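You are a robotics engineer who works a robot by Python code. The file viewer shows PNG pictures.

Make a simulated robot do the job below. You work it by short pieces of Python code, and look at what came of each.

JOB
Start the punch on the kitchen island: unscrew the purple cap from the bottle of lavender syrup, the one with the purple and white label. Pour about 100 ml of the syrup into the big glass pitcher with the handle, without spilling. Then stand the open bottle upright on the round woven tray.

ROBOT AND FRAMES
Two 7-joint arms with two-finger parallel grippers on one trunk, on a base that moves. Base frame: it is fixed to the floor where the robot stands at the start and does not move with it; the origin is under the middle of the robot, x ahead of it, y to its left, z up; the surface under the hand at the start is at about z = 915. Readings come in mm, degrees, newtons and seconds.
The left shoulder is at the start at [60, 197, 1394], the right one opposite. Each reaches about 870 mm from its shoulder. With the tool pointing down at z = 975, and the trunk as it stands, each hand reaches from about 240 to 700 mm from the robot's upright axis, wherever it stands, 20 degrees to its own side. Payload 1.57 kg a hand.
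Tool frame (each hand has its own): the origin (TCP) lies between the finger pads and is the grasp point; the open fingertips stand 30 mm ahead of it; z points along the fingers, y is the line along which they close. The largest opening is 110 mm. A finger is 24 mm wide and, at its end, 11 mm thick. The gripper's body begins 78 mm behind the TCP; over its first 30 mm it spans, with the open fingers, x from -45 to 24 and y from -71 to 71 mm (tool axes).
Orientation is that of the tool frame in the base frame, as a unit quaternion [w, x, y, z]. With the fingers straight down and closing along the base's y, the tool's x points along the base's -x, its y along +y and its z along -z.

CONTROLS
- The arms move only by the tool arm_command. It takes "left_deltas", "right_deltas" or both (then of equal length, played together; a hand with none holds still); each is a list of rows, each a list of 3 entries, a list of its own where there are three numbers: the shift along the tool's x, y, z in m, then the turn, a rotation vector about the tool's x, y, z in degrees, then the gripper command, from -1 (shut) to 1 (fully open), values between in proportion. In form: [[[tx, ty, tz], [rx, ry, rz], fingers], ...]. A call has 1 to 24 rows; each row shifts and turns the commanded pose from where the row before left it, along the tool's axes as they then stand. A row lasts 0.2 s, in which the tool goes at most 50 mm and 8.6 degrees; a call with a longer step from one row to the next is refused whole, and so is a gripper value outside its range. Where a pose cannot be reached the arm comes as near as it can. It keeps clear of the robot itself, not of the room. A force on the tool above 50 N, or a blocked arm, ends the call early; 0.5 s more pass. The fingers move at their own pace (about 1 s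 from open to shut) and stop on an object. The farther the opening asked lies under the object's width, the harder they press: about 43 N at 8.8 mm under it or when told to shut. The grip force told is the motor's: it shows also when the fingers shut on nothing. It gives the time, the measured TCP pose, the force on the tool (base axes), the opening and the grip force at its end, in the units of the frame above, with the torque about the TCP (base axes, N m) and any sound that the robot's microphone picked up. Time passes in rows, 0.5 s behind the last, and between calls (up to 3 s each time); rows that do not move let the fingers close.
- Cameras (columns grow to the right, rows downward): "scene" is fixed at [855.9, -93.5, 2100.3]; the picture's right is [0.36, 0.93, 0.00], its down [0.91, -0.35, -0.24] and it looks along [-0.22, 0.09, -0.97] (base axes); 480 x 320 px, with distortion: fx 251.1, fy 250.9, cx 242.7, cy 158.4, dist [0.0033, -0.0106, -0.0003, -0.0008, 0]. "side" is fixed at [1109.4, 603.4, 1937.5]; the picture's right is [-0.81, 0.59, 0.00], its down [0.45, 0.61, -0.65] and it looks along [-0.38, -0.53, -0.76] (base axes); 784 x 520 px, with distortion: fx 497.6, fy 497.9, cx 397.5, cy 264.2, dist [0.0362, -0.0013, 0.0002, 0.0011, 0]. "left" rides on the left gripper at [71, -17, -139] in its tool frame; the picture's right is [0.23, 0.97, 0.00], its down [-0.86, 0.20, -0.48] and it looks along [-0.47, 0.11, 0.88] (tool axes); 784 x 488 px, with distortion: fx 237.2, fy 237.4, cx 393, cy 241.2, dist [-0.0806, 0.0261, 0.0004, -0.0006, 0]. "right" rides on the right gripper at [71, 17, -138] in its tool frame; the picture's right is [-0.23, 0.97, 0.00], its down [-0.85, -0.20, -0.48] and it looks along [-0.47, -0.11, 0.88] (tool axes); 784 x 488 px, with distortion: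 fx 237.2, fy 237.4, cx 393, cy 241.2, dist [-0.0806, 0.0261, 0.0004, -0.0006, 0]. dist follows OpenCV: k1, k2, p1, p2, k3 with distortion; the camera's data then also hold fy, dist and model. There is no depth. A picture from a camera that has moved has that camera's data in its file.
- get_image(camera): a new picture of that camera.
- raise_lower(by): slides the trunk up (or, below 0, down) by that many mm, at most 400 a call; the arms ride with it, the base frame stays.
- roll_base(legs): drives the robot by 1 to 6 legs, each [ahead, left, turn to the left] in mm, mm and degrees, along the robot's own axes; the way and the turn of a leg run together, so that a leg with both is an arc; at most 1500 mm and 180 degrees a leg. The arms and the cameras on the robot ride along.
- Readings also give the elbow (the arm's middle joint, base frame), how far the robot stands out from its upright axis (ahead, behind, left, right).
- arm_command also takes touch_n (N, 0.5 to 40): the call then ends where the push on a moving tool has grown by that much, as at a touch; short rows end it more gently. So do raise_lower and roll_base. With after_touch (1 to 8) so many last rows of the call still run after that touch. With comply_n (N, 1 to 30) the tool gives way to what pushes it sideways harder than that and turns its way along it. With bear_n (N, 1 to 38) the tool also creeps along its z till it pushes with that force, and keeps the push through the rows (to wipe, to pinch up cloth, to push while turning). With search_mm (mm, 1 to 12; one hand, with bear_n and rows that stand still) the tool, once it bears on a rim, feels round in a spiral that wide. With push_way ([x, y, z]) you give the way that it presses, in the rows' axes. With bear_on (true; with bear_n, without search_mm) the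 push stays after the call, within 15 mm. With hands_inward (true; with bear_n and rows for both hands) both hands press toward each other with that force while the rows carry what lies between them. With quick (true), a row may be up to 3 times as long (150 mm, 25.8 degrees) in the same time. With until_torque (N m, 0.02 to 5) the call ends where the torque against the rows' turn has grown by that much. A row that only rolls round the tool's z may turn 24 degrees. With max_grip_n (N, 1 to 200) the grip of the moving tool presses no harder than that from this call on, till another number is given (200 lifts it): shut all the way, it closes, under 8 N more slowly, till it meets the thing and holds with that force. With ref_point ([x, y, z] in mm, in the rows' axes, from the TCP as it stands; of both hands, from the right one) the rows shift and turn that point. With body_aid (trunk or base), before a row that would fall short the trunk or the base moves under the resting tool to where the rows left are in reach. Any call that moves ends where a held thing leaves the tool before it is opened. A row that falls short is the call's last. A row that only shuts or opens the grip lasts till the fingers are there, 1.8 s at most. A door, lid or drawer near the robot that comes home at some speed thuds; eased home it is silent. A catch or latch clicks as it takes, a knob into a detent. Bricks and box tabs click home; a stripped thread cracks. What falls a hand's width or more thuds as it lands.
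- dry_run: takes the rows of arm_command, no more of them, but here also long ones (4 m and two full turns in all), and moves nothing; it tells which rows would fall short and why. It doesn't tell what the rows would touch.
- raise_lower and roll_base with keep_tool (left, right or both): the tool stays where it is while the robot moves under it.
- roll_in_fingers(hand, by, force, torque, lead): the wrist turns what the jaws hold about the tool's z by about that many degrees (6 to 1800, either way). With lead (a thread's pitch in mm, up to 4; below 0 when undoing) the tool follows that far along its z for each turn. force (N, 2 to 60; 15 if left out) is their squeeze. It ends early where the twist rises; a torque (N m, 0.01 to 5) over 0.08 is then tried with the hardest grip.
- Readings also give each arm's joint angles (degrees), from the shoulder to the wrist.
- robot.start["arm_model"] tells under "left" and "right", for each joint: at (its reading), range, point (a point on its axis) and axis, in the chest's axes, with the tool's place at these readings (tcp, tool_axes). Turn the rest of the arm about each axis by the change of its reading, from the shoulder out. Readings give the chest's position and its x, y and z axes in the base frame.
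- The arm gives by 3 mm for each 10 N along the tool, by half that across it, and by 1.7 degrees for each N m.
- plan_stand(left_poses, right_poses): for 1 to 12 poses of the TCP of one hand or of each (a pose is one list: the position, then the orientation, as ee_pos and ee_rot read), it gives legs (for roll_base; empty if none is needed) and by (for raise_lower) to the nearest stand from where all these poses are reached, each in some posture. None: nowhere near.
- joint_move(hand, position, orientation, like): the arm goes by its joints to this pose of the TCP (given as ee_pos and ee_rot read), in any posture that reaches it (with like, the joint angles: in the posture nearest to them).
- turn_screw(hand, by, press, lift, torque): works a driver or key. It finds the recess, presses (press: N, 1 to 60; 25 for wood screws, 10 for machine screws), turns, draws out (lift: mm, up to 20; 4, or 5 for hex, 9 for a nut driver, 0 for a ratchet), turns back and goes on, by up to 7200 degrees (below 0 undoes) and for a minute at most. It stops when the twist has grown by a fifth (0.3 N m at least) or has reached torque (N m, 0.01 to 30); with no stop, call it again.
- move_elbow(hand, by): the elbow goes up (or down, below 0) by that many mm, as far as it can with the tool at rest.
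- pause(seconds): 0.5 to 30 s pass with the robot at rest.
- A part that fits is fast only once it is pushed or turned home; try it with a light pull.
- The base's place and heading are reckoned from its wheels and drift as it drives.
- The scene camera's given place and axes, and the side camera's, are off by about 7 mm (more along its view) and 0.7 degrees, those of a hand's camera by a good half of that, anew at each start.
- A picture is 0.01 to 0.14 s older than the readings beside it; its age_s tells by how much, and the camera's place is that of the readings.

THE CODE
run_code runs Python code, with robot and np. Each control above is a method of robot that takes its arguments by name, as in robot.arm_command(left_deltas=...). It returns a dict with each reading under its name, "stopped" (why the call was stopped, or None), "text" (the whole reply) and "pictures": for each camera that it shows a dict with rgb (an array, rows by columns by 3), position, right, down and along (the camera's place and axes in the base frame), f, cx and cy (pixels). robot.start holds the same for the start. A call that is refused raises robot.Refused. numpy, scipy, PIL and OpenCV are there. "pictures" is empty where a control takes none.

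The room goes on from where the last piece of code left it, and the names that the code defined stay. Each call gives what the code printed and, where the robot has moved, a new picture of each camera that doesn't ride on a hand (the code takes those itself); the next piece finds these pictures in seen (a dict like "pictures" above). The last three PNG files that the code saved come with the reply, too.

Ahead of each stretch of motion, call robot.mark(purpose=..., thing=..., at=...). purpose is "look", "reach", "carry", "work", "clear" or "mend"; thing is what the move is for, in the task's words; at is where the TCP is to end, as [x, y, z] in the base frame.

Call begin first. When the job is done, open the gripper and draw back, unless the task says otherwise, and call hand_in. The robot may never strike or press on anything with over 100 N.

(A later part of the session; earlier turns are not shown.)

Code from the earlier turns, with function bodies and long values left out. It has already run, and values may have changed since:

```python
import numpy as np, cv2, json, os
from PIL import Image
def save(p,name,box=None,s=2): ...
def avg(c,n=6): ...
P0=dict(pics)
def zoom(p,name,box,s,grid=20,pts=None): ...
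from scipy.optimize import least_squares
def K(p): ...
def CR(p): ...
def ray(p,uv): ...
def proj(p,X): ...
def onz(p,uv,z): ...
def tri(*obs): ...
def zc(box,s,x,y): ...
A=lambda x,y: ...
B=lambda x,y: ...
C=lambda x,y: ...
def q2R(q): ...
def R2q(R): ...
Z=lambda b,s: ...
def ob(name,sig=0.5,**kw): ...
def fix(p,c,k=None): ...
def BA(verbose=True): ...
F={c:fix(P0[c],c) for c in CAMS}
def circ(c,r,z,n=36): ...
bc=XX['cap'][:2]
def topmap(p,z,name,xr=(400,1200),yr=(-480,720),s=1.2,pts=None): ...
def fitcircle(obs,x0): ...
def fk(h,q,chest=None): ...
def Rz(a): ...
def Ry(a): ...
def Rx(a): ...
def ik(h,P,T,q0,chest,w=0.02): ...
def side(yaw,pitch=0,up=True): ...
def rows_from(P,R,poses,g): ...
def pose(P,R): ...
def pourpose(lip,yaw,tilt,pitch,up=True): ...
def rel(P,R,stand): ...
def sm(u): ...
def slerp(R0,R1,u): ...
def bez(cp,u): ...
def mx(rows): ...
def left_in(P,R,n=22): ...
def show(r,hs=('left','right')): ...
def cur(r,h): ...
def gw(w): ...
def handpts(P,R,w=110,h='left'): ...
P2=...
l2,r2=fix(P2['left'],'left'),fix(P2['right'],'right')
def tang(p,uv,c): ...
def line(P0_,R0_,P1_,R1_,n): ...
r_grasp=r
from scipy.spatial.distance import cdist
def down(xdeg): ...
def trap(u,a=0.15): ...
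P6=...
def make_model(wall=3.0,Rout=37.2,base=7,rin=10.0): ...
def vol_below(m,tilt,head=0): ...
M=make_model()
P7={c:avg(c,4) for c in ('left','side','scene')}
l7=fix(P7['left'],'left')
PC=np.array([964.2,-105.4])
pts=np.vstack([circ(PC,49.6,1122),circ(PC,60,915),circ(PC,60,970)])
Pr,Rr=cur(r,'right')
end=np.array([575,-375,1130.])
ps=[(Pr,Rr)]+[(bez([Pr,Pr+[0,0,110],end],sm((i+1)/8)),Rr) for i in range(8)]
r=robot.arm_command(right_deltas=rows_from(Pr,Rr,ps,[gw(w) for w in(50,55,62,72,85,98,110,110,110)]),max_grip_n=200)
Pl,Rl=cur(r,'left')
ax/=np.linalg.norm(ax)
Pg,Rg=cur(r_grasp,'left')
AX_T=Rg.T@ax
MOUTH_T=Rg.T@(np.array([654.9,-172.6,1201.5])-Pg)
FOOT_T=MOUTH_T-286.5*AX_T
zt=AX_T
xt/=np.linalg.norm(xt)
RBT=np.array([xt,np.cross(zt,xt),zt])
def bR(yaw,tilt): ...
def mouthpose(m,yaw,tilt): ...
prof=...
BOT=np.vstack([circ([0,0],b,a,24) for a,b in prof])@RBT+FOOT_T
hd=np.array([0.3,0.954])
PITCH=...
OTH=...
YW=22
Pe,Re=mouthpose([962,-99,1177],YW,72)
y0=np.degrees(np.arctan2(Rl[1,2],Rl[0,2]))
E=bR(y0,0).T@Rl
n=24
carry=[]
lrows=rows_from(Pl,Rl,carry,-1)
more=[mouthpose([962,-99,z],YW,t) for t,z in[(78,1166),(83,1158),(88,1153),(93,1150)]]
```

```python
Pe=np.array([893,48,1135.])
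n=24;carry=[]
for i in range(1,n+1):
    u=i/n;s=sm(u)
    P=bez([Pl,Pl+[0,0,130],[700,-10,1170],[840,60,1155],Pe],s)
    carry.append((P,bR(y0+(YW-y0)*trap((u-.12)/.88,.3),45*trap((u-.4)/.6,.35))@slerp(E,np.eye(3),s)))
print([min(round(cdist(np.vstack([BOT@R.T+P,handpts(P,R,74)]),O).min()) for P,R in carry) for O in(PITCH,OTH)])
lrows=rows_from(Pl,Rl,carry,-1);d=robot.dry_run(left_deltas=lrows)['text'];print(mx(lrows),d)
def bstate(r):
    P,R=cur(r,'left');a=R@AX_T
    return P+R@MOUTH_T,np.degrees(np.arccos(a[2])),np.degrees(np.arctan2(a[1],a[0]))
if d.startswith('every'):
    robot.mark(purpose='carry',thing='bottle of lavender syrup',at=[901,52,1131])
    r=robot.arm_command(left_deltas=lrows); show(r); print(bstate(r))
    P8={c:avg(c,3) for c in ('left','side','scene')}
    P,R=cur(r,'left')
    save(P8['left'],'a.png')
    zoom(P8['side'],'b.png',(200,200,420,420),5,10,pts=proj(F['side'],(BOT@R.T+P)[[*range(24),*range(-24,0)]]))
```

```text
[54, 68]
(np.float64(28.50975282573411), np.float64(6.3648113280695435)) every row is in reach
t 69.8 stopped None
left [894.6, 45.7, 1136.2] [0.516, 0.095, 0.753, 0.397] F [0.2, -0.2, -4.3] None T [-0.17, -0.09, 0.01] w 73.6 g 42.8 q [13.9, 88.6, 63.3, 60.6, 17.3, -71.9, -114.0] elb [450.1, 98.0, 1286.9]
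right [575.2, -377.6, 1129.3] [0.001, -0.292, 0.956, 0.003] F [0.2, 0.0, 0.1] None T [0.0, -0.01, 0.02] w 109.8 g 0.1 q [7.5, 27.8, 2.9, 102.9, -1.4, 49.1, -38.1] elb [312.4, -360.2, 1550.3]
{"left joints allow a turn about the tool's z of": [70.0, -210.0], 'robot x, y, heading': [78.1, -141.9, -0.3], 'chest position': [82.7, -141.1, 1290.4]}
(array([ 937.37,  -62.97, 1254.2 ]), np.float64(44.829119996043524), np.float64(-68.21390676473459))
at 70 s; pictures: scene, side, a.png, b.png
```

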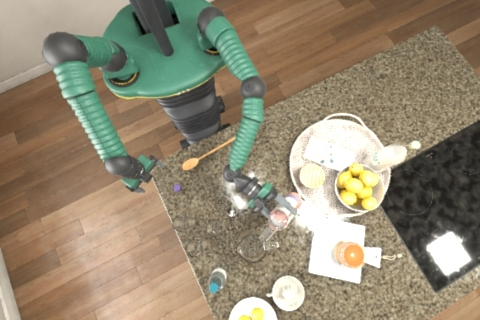

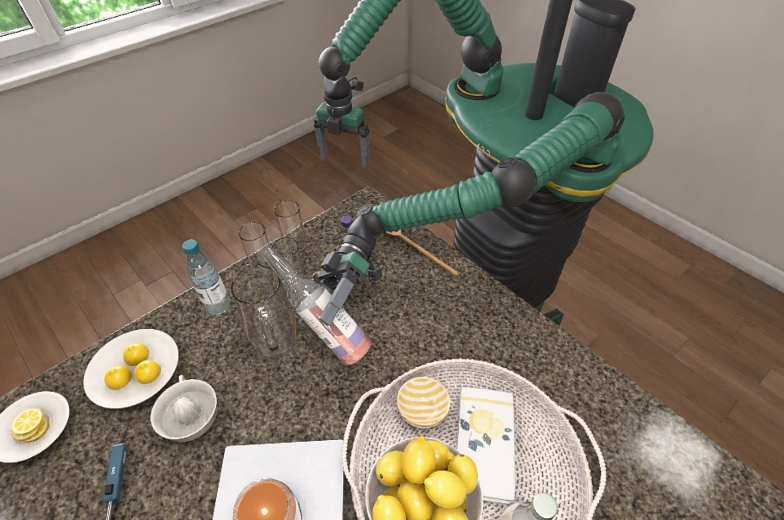

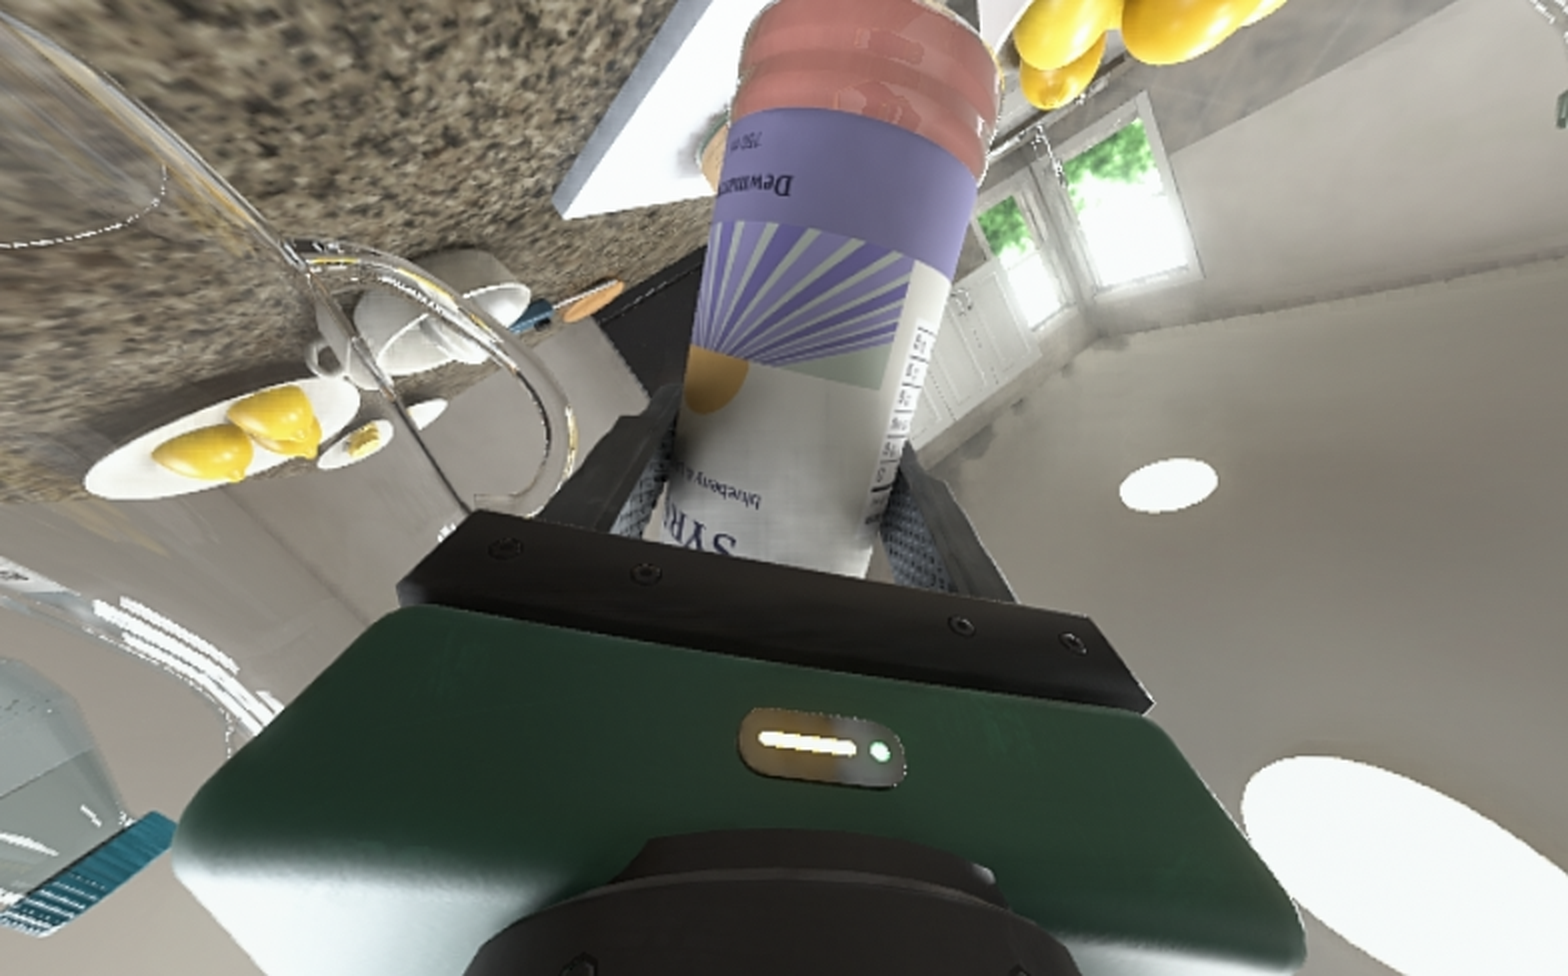

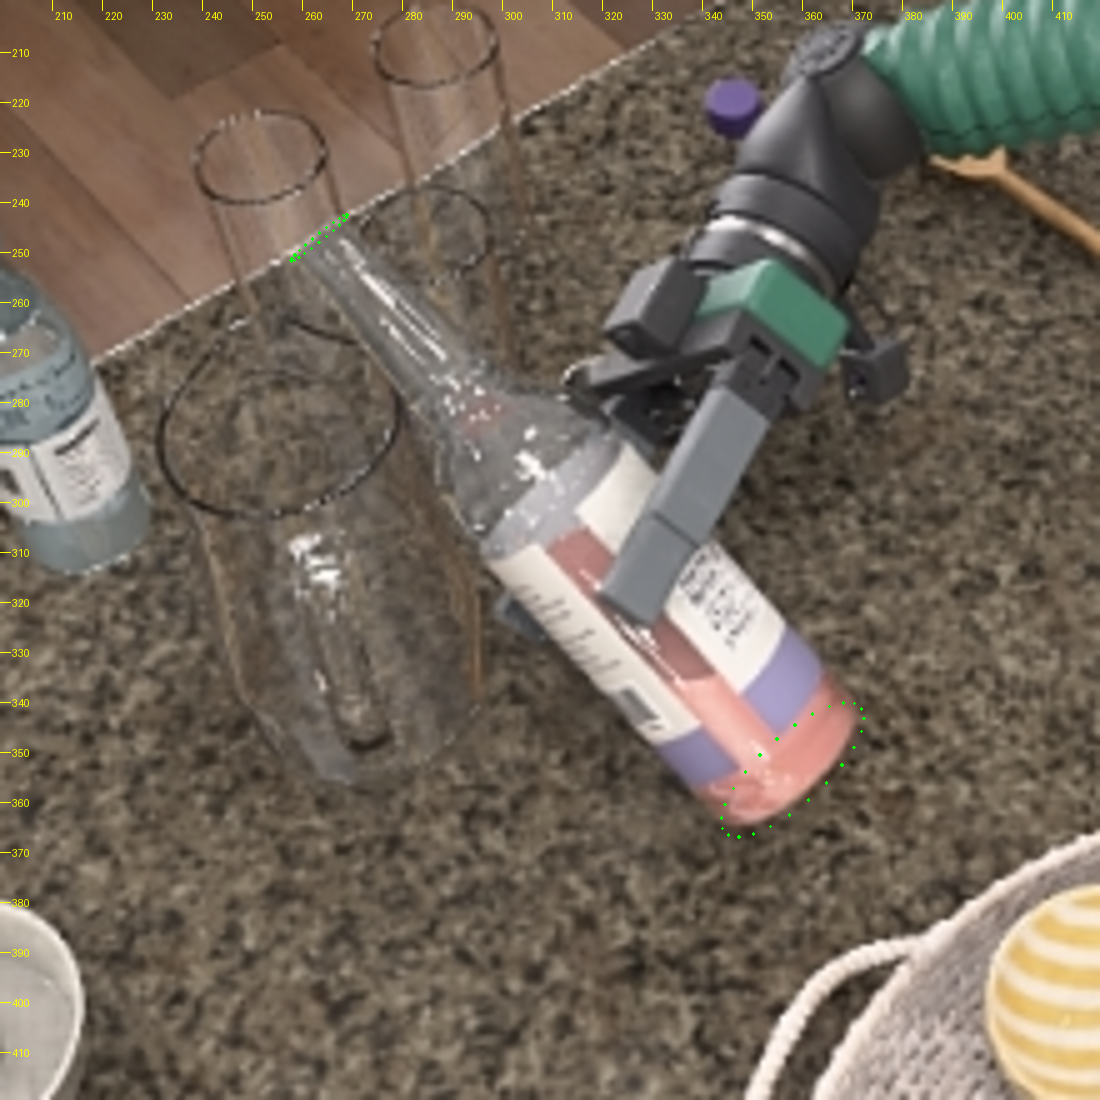

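```python
def mz(t): return float(np.interp(t,[45,60,72,78,83,88,93],[1254,1208,1178,1167,1160,1155,1152]))
MXY=[962.5,-100.5]
Pl,Rl=cur(r,'left');Pe,Re=mouthpose([*MXY,mz(76)],YW,76)
ps=line(Pl,Rl,Pe,Re,14)
print(min(round(cdist(BOT@R.T+P,PITCH).min()) for P,R in ps))
robot.mark(purpose='work',thing='pour syrup into the glass pitcher',at=list(map(float,Pe)))
r=robot.arm_command(left_deltas=rows_from(Pl,Rl,ps,-1)); show(r,['left']); print(bstate(r))
W0=[]
for i in range(4):
    r=robot.pause(seconds=2);W0.append(r['left_mean force']);print(r['clock'],r['left_mean force'],r['left_wrist_torque'],r['right_mean force'],bstate(r))
print(np.mean(W0,0))
P9={c:avg(c,4) for c in ('left','side','scene')}
P,R=cur(r,'left');Bp=(BOT@R.T+P)[[*range(24),*range(-24,0)]]
save(P9['left'],'a.png')
zoom(P9['side'],'b.png',(200,220,400,400),6,10,pts=proj(F['side'],Bp))
zoom(P9['scene'],'c.png',(220,180,320,275),11,10,pts=proj(F['scene'],np.vstack([Bp,circ(PC,49.6,1122)])))
```

```text
21
t 73.7 stopped None
left [900.8, 51.1, 1130.3] [0.398, 0.256, 0.677, 0.563] F [0.4, -0.8, -4.7] None T [-0.15, -0.08, -0.04] w 73.6 g 42.9 q [6.2, 89.5, 52.4, 49.8, 20.2, -71.8, -137.4] elb [453.8, 58.4, 1273.9]
{"left joints allow a turn about the tool's z of": [40.0, -320.0], 'robot x, y, heading': [78.1, -141.9, -0.3], 'chest position': [82.6, -141.2, 1290.4]}
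(array([ 960.77,  -98.25, 1171.02]), np.float64(75.92468987534352), np.float64(-67.90206261486851))
75.7 [0.09, 0.03, -4.4] [-0.19, -0.06, -0.01] [-0.04, 0.01, -0.01] (array([ 961.38,  -97.68, 1171.05]), np.float64(75.88209418765433), np.float64(-67.85601267459464))
77.7 [-0.01, -0.04, -4.17] [-0.16, -0.08, -0.05] [-0.08, 0.0, -0.06] (array([ 961.38,  -97.68, 1171.05]), np.float64(75.88209418765433), np.float64(-67.85601267459464))
79.7 [-0.01, 0.0, -3.99] [-0.15, -0.1, 0.03] [0.15, 0.17, 0.12] (array([ 961.38,  -97.68, 1171.05]), np.float64(75.88209418765433), np.float64(-67.85601267459464))
81.7 [0.05, 0.13, -4.06] [-0.12, -0.04, 0.01] [-0.12, -0.11, -0.06] (array([ 961.38,  -97.68, 1171.05]), np.float64(75.88209418765433), np.float64(-67.85601267459464))
[ 0.03  0.03 -4.16]
at 82 s; pictures: scene, side, a.png, b.png, c.png
```

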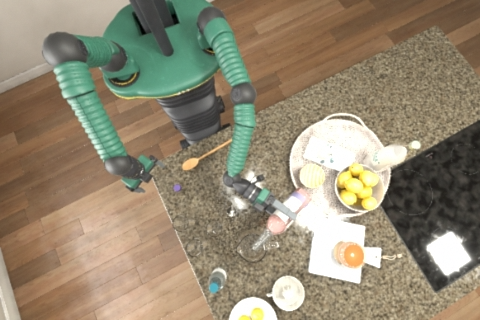

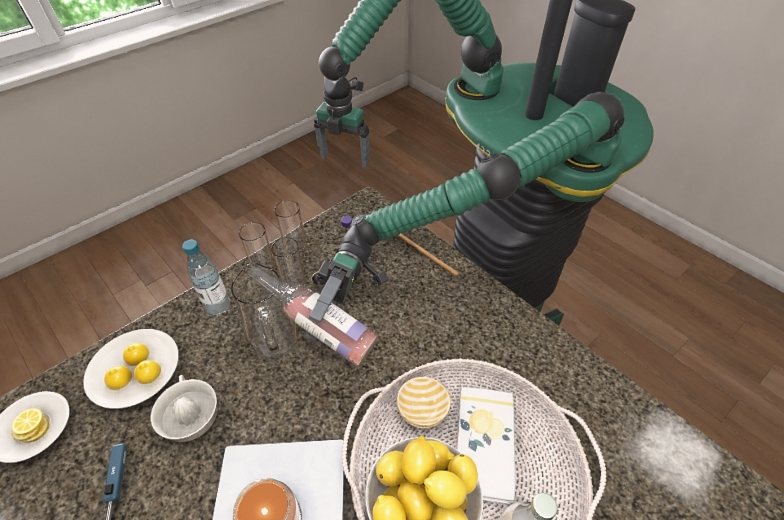

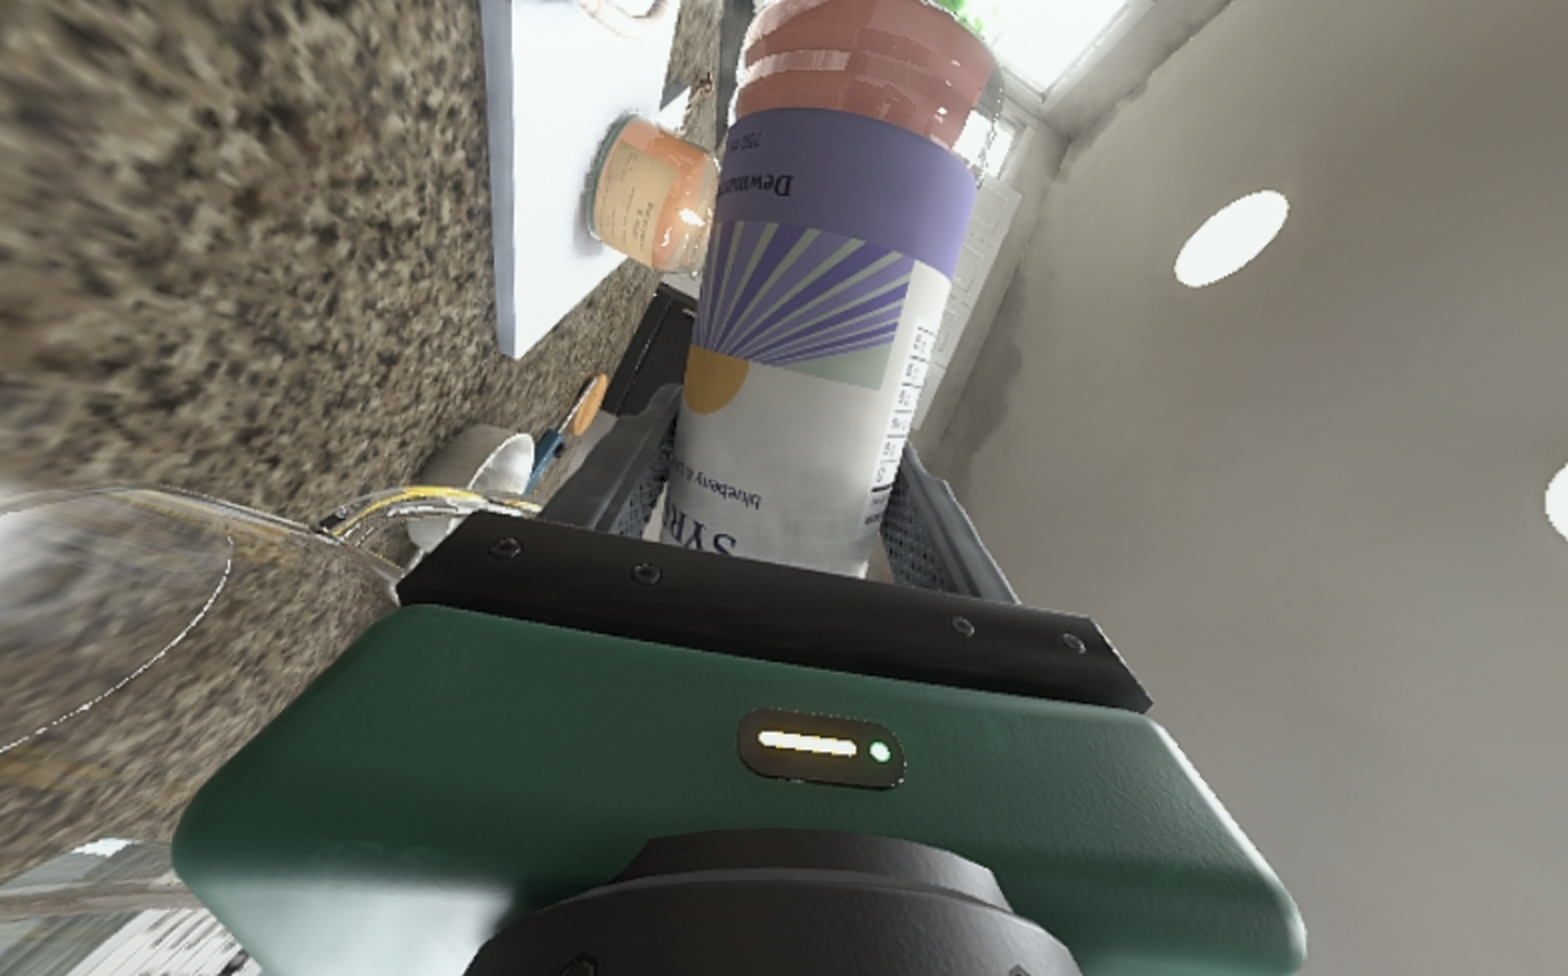

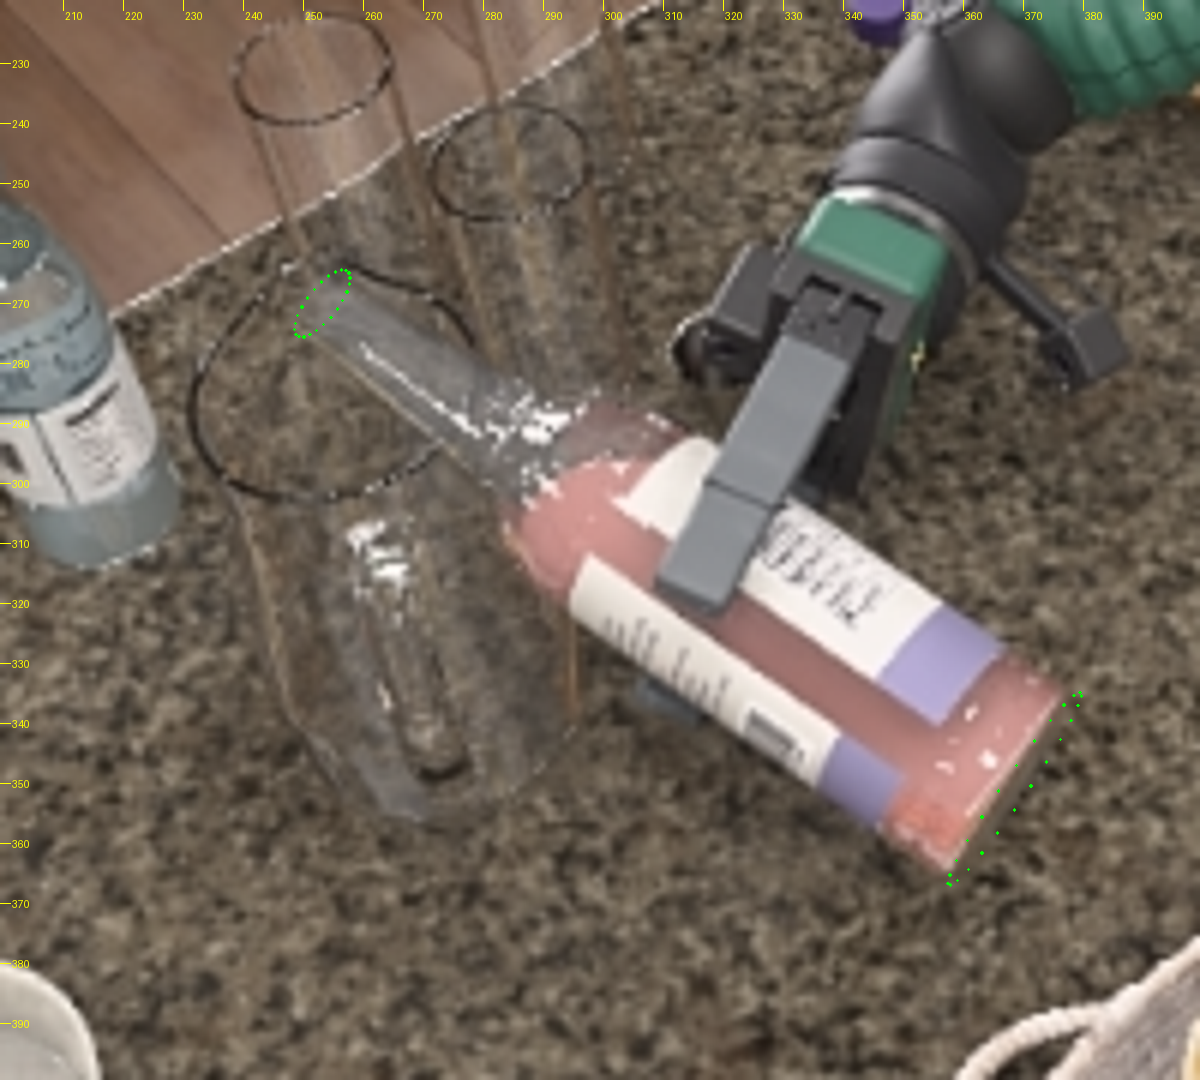

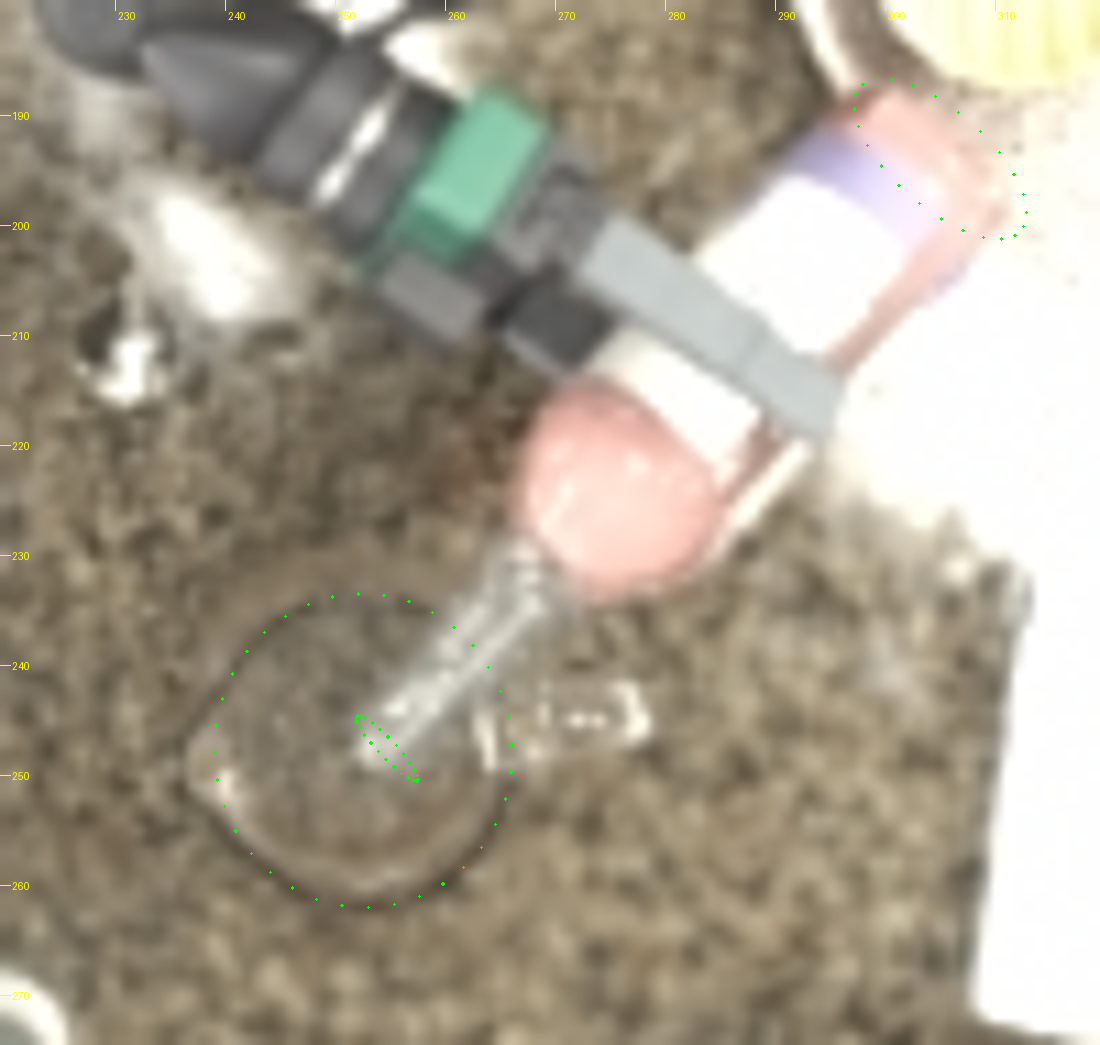

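```python
r9=r
def cam_tool(p,r,h='left'):
    P,R=cur(r,h);q=fix(p,h);q=dict(q)
    q['position']=R.T@(q['position']-P)
    for k in('right','down','along'): q[k]=R.T@q[k]
    return q
CT=cam_tool(P9['left'],r);print(CT['position'],CR(CT))
def b2t(X): return np.asarray(X)@RBT+FOOT_T
pts=b2t(np.vstack([circ([0,0],36.8,z,72) for z in(0,24,50,75)]))
zoom(P9['left'],'a.png',(350,0,520,130),8,10,pts=proj(CT,pts))
zoom(P8['left'],'b.png',(350,0,520,130),8,10)
zoom(P9['left'],'c.png',(0,200,220,420),5,10,pts=proj(fix(P9['left'],'left'),np.vstack([circ(PC,55,915,72),circ(PC,53,930,36)])))
```

```text
[  74.75  -14.62 -139.19] [[ 0.22  0.98  0.  ]
 [-0.85  0.19 -0.48]
 [-0.47  0.11  0.88]]
at 82 s; pictures: a.png, b.png, c.png
```

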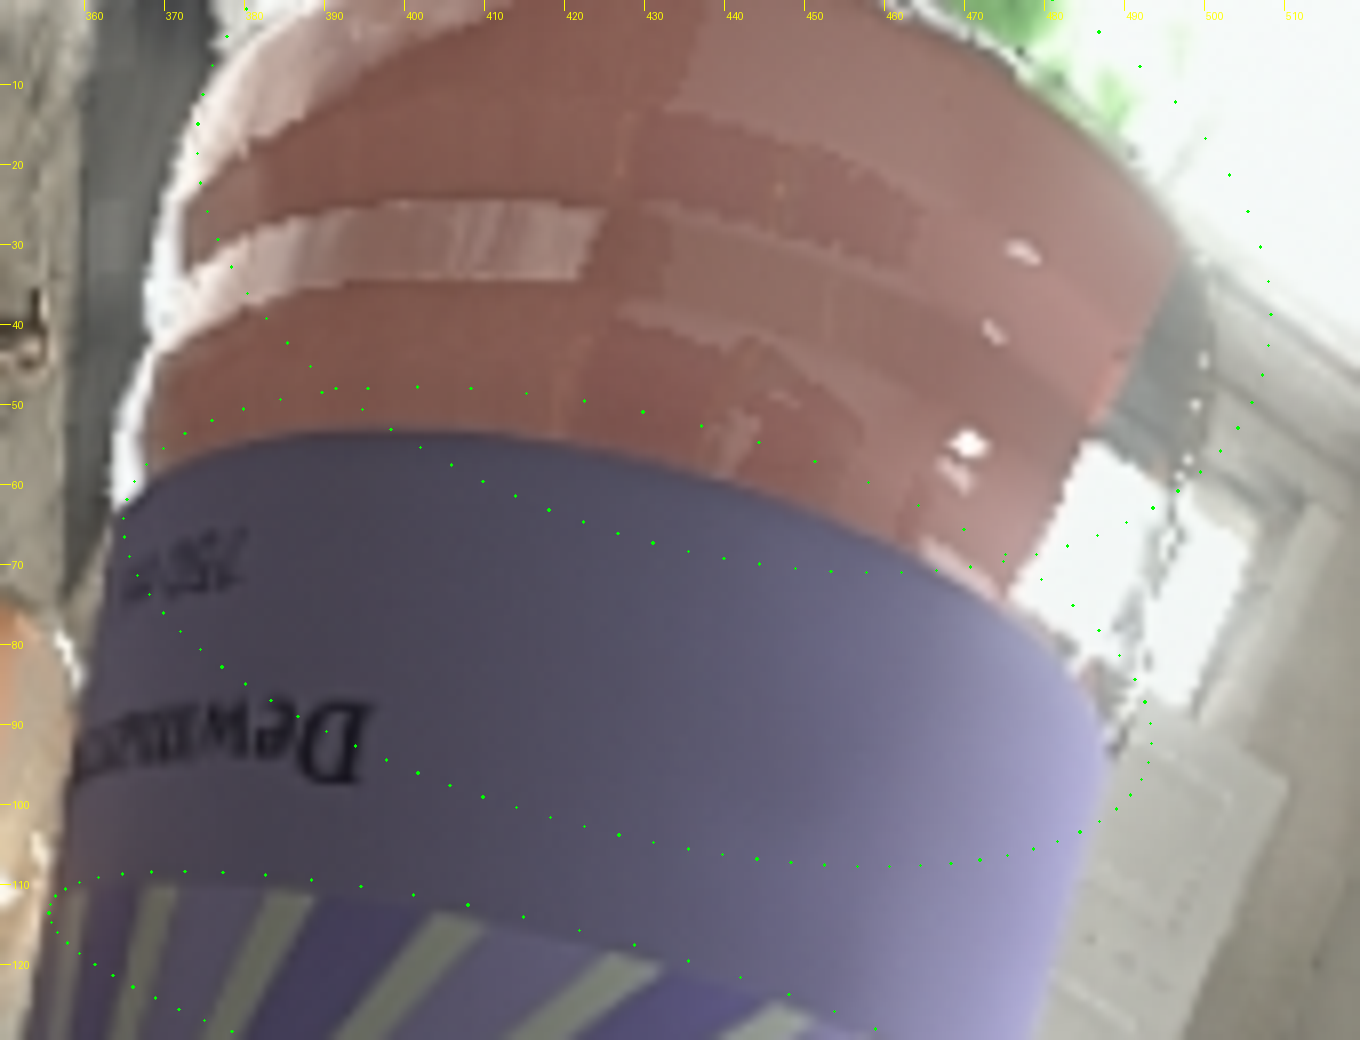

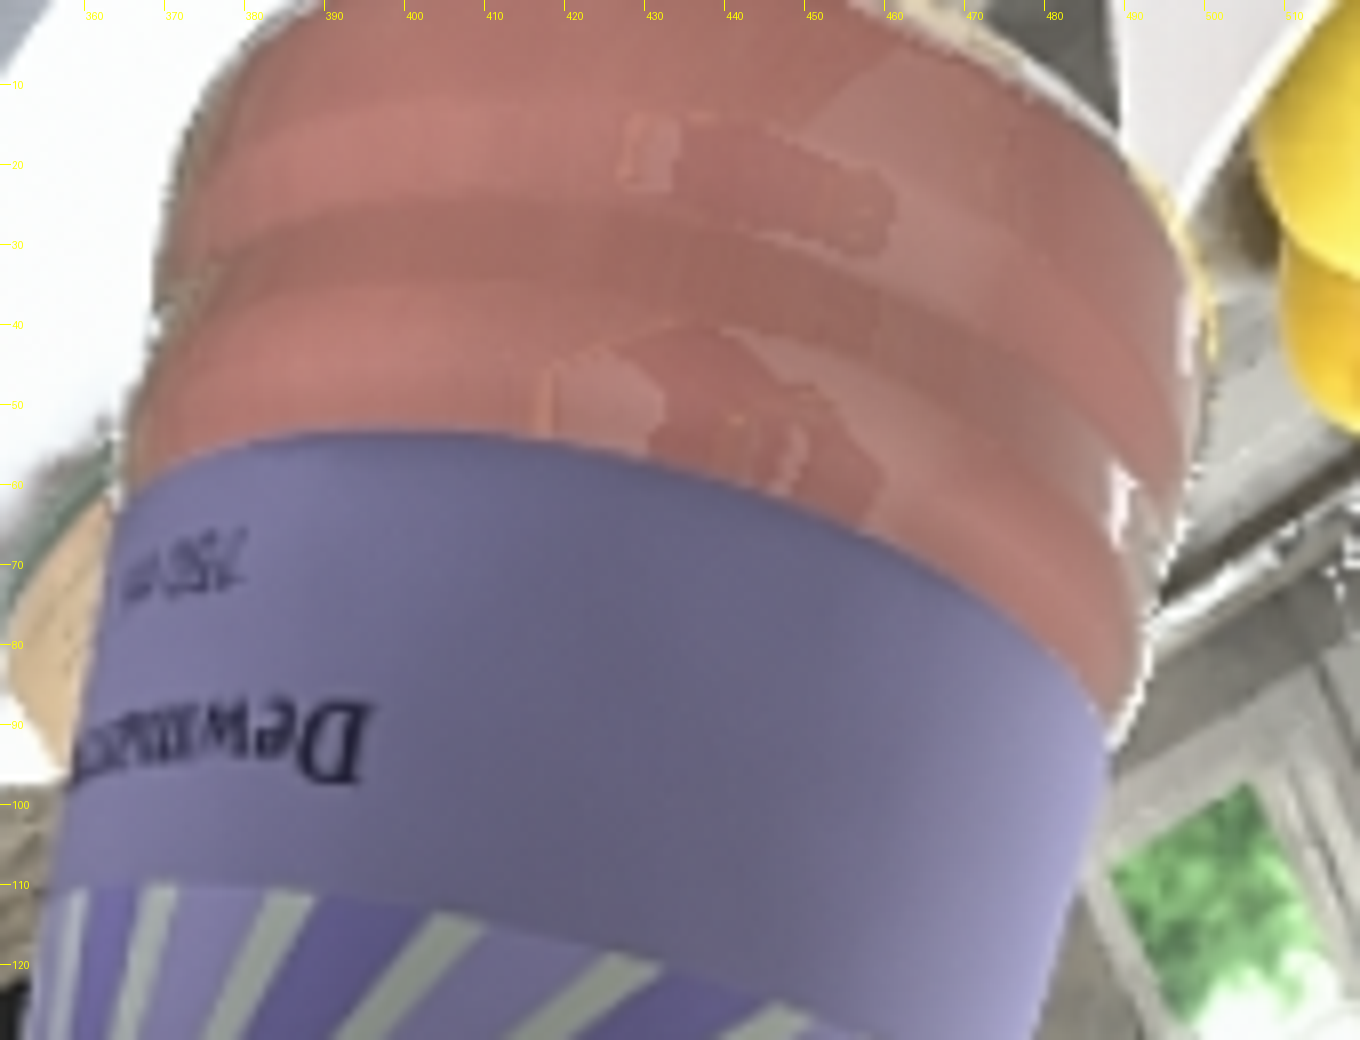

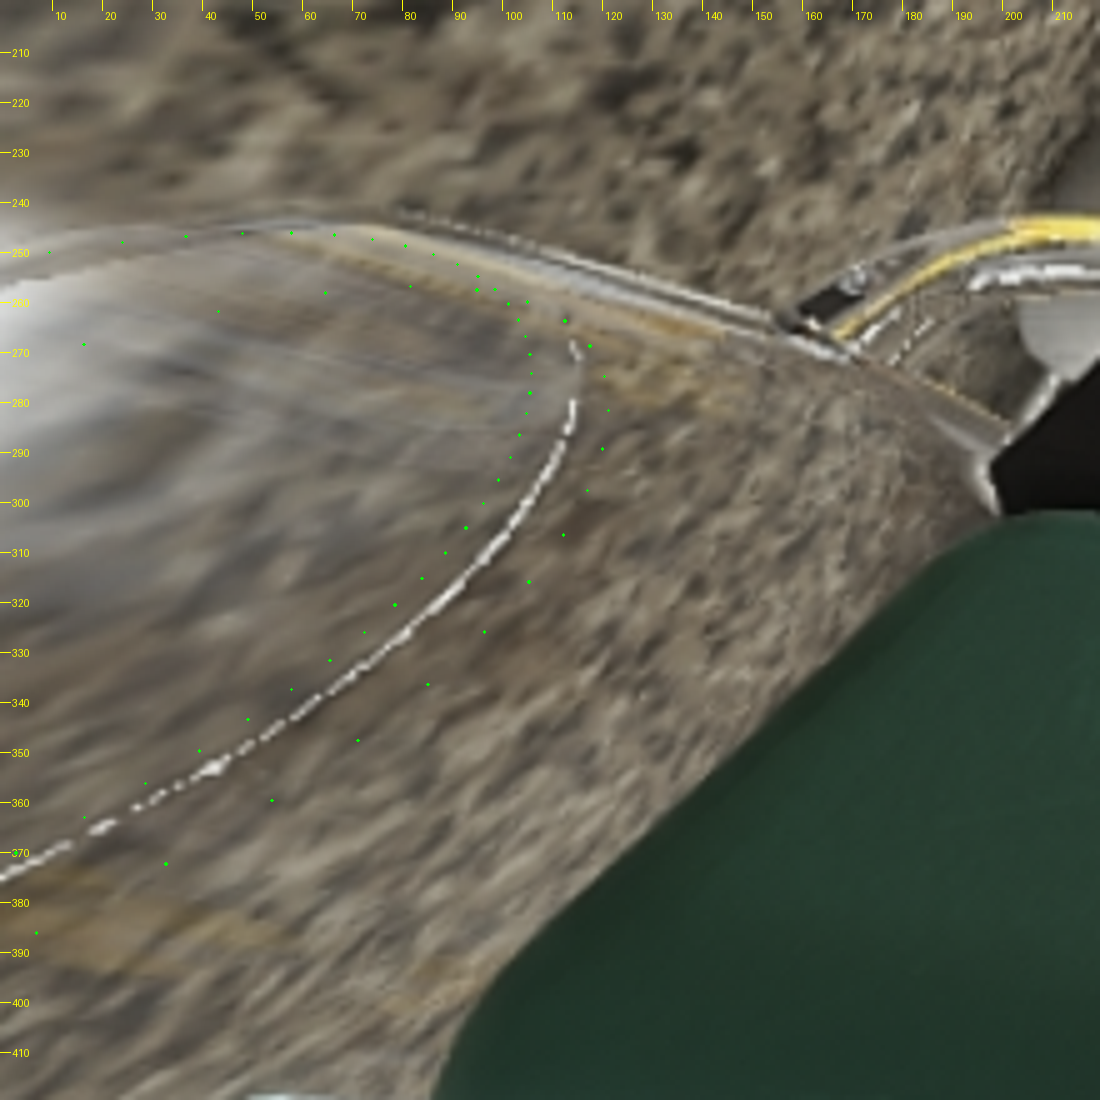

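```python
Zf=Z((350,0),8)
silp=[Zf(*u) for u in [(108,520),(80,720),(45,900),(22,1030),(1112,750),(1072,900),(1035,1030)]]+[(689/2-.25,350/2-.25),(680/2-.25,400/2-.25),(934/2-.25,340/2-.25),(915/2-.25,410/2-.25),(661/2-.25,530/2-.25),(870/2-.25,560/2-.25)]
def t2b(X): return (np.asarray(X)-FOOT_T)@RBT.T
def rayb(uv):
    o,d=ray(CT,uv); return t2b(o),RBT@d
RO=36.8
def f(x):
    a=np.array([x[2]-x[0],x[3]-x[1],120]);a/=np.linalg.norm(a);res=[]
    for u in silp:
        o,d=rayb(u);n_=np.cross(d,a);n_/=np.linalg.norm(n_);res.append(abs((o-[x[0],x[1],0])@n_)-RO)
    return res+[(x[2]-x[0])*.5,(x[3]-x[1])*.1]
so=least_squares(f,[0,0,0,0]);print(so.x,so.fun);AXO=so.x
a=np.array([AXO[2]-AXO[0],AXO[3]-AXO[1],120]);a/=np.linalg.norm(a)
zt2=a@RBT;xt2=np.array([0,0,1.])-zt2*zt2[2];xt2/=np.linalg.norm(xt2);RB2=np.array([xt2,np.cross(zt2,xt2),zt2]);FOOT2=b2t([AXO[0],AXO[1],0])
def rayb2(uv):
    o,d=ray(CT,uv); return RB2@(o-FOOT2),RB2@d
def tang2(uv):
    o,d=rayb2(uv);t=-(o[:2]@d[:2])/(d[:2]@d[:2]);X=o+t*d;return np.hypot(*X[:2]),X[2]
print('liquid silhouette',[np.round(tang2(Zf(*u)),1) for u in[(1199,330),(1190,450),(1135,660),(128,470),(168,250)]])
print('outer',[np.round(tang2(Zf(*u)),1) for u in[(1214,330),(1204,450),(1150,660),(113,470),(156,250)]])
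def hit(uv,rad):
    o,d=rayb2(uv);A_=d[:2]@d[:2];B_=o[:2]@d[:2];C_=o[:2]@o[:2]-rad**2;t=(-B_-np.sqrt(B_*B_-A_*C_))/A_;return o+t*d
print('bottom edge',[hit(Zf(*u),35.3).round(1) for u in[(900,15),(1020,80),(1130,175)]])
RL=35.6
M=make_model(wall=1.2,Rout=36.8,base=5,rin=10.8)
def volplane(m,tilt,h):
    zz,ri=m;t=np.radians(tilt);u=np.clip((h-zz*np.cos(t))/np.sin(t)/ri,-1,1)
    return (ri**2*(np.arcsin(u)+u*np.sqrt(1-u*u)+np.pi/2)).sum()*.5/1000
PSI=np.radians(np.arange(-25,68,.25));ZS=np.arange(9,23.1,1.)
GP=np.array([[[-RL*np.cos(p),RL*np.sin(p),z] for p in PSI] for z in ZS])
GUV=proj(CT,GP.reshape(-1,3)@RB2+FOOT2).reshape(len(ZS),len(PSI),2).astype(np.float32)
def gauge(p,dbg=False):
    upc=CR(fix(p,'left'))@np.array([0,0,1.]);up=RB2@(CR(CT).T@upc);up/=np.linalg.norm(up)
    im=cv2.remap(p['rgb'].astype(np.float32),GUV[...,0],GUV[...,1],cv2.INTER_LINEAR)
    red=np.clip((im[...,0]-im[...,1])/40,0,1)
    hs=[]
    for i in range(len(ZS)):
        c=np.cumsum(red[i]-.5);j=int(np.argmax(c));hs.append(GP[i,j]@up)
    hs=np.array(hs);h=np.median(hs);tilt=np.degrees(np.arccos(up[2]));t=np.radians(tilt)
    head=h-(286*np.cos(t)-M[1][-1]*np.sin(t))
    if dbg: print(hs.round(1)); Image.fromarray(im.astype(np.uint8)).resize((len(PSI)*3,len(ZS)*12),0).save('g.png')
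    return round(volplane(M,tilt,h),1),round(tilt,2),round(head,1),round(float(np.median(abs(hs-h))),2)
print(gauge(P9['left'],True))
print('capacity',(np.pi*M[1]**2).sum()*.5/1000,'upright level 136:',(np.pi*M[1][M[0]<136]**2).sum()*.5/1000)
for t in range(80,91): print(t,[round(vol_below(M,t,h)[0]) for h in (0,2,4,6,8)])
```

```text
[ 4.04 -1.59  4.22 -0.17] [ 0.25 -0.25 -0.03 -0.01  0.    0.11  0.06  0.03  0.25 -0.19  0.11 -0.23 -0.11  0.09  0.14]
liquid silhouette [array([34.9, -4. ]), array([36.4,  3.4]), array([36.7, 16.7]), array([36.3, 19.7]), array([36.2,  6. ])]
outer [array([35.8, -4. ]), array([37.3,  3.4]), array([37.7, 16.7]), array([37.3, 20.1]), array([37. ,  6.3])]
bottom edge [array([-35. ,   4.3,  -0.2]), array([-33.2,  12. ,  -0.2]), array([-28.6,  20.7,  -0.5])]
[25.4 25.5 25.3 24.8 24.5 24.4 24.4 24.7 24.9 24.8 24.8 24.9 24.6 24.6 24.7]
(np.float64(362.6), np.float64(75.21), np.float64(-37.7), 0.21)
capacity 784.2100872346675 upright level 136: 521.5802813744164
80 [647, 669, 690, 708, 725]
81 [615, 640, 664, 686, 706]
82 [578, 605, 632, 657, 681]
83 [538, 566, 594, 622, 648]
84 [495, 525, 554, 583, 611]
85 [451, 481, 511, 541, 571]
86 [406, 437, 467, 498, 528]
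87 [361, 391, 422, 453, 484]
88 [316, 346, 377, 408, 439]
89 [271, 301, 331, 362, 394]
90 [228, 256, 286, 317, 348]
at 82 s; pictures: g.png
```

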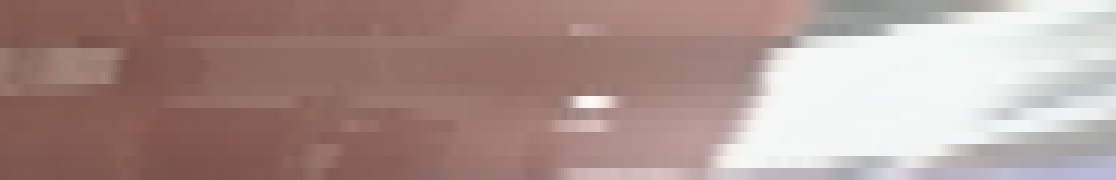

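```python
M=make_model(wall=1.0,Rout=36.8,base=0.5,rin=11.5)
print(gauge(P9['left']))
def lpic(): return robot.get_image(camera='left')['pictures']['left']
def pp(t): return mouthpose([*MXY,mz(t)],YW,t)
Pl,Rl=cur(r,'left')
robot.mark(purpose='work',thing='pour syrup into the glass pitcher',at=list(map(float,pp(90)[0])))
r=robot.arm_command(left_deltas=rows_from(Pl,Rl,line(Pl,Rl,*pp(84.5),8),-1)); TC=84.5
show(r,['left']); print(bstate(r))
for i in range(3):
    r=robot.pause(seconds=1.5);W0.append(r['left_mean force']);print(r['clock'],r['left_mean force'],gauge(lpic()))
P10={c:avg(c,3) for c in ('left','side','scene')}
print(gauge(P10['left'],True)); os.remove('g.png')
zoom(P10['left'],'a.png',(350,0,520,130),6,10)
zoom(P10['side'],'b.png',(200,220,400,400),5,10)
zoom(P10['scene'],'c.png',(220,180,320,275),9,10)
```

```text
(np.float64(383.1), np.float64(75.21), np.float64(-37.1), 0.21)
t 83.6 stopped None
left [901.6, 52.8, 1141.8] [0.358, 0.301, 0.647, 0.602] F [0.3, 0.7, -3.3] None T [-0.09, -0.05, -0.03] w 73.6 g 43.5 q [6.0, 89.0, 51.9, 49.9, 19.3, -72.9, -145.4] elb [452.0, 59.2, 1278.2]
{"left joints allow a turn about the tool's z of": [30.0, -330.0], 'robot x, y, heading': [78.1, -141.9, -0.3], 'chest position': [83.6, -142.4, 1293.4]}
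(array([ 963.25, -100.58, 1157.1 ]), np.float64(84.83788276930508), np.float64(-67.88730530854663))
85.4 [0.02, -0.25, -4.38] (np.float64(90.1), np.float64(83.93), np.float64(-32.3), 0.32)
86.9 [0.24, -0.14, -4.36] (np.float64(91.1), np.float64(83.93), np.float64(-32.2), 0.42)
88.4 [-0.03, 0.04, -4.13] (np.float64(91.1), np.float64(83.93), np.float64(-32.2), 0.42)
[-14.2 -14.1 -14.  -13.9 -13.8 -13.7 -13.6 -13.5 -13.4 -13.3 -13.2 -13.1 -13.  -12.8 -12.7]
(np.float64(90.1), np.float64(83.93), np.float64(-32.3), 0.42)
at 88 s; pictures: scene, side, a.png, b.png, c.png
```

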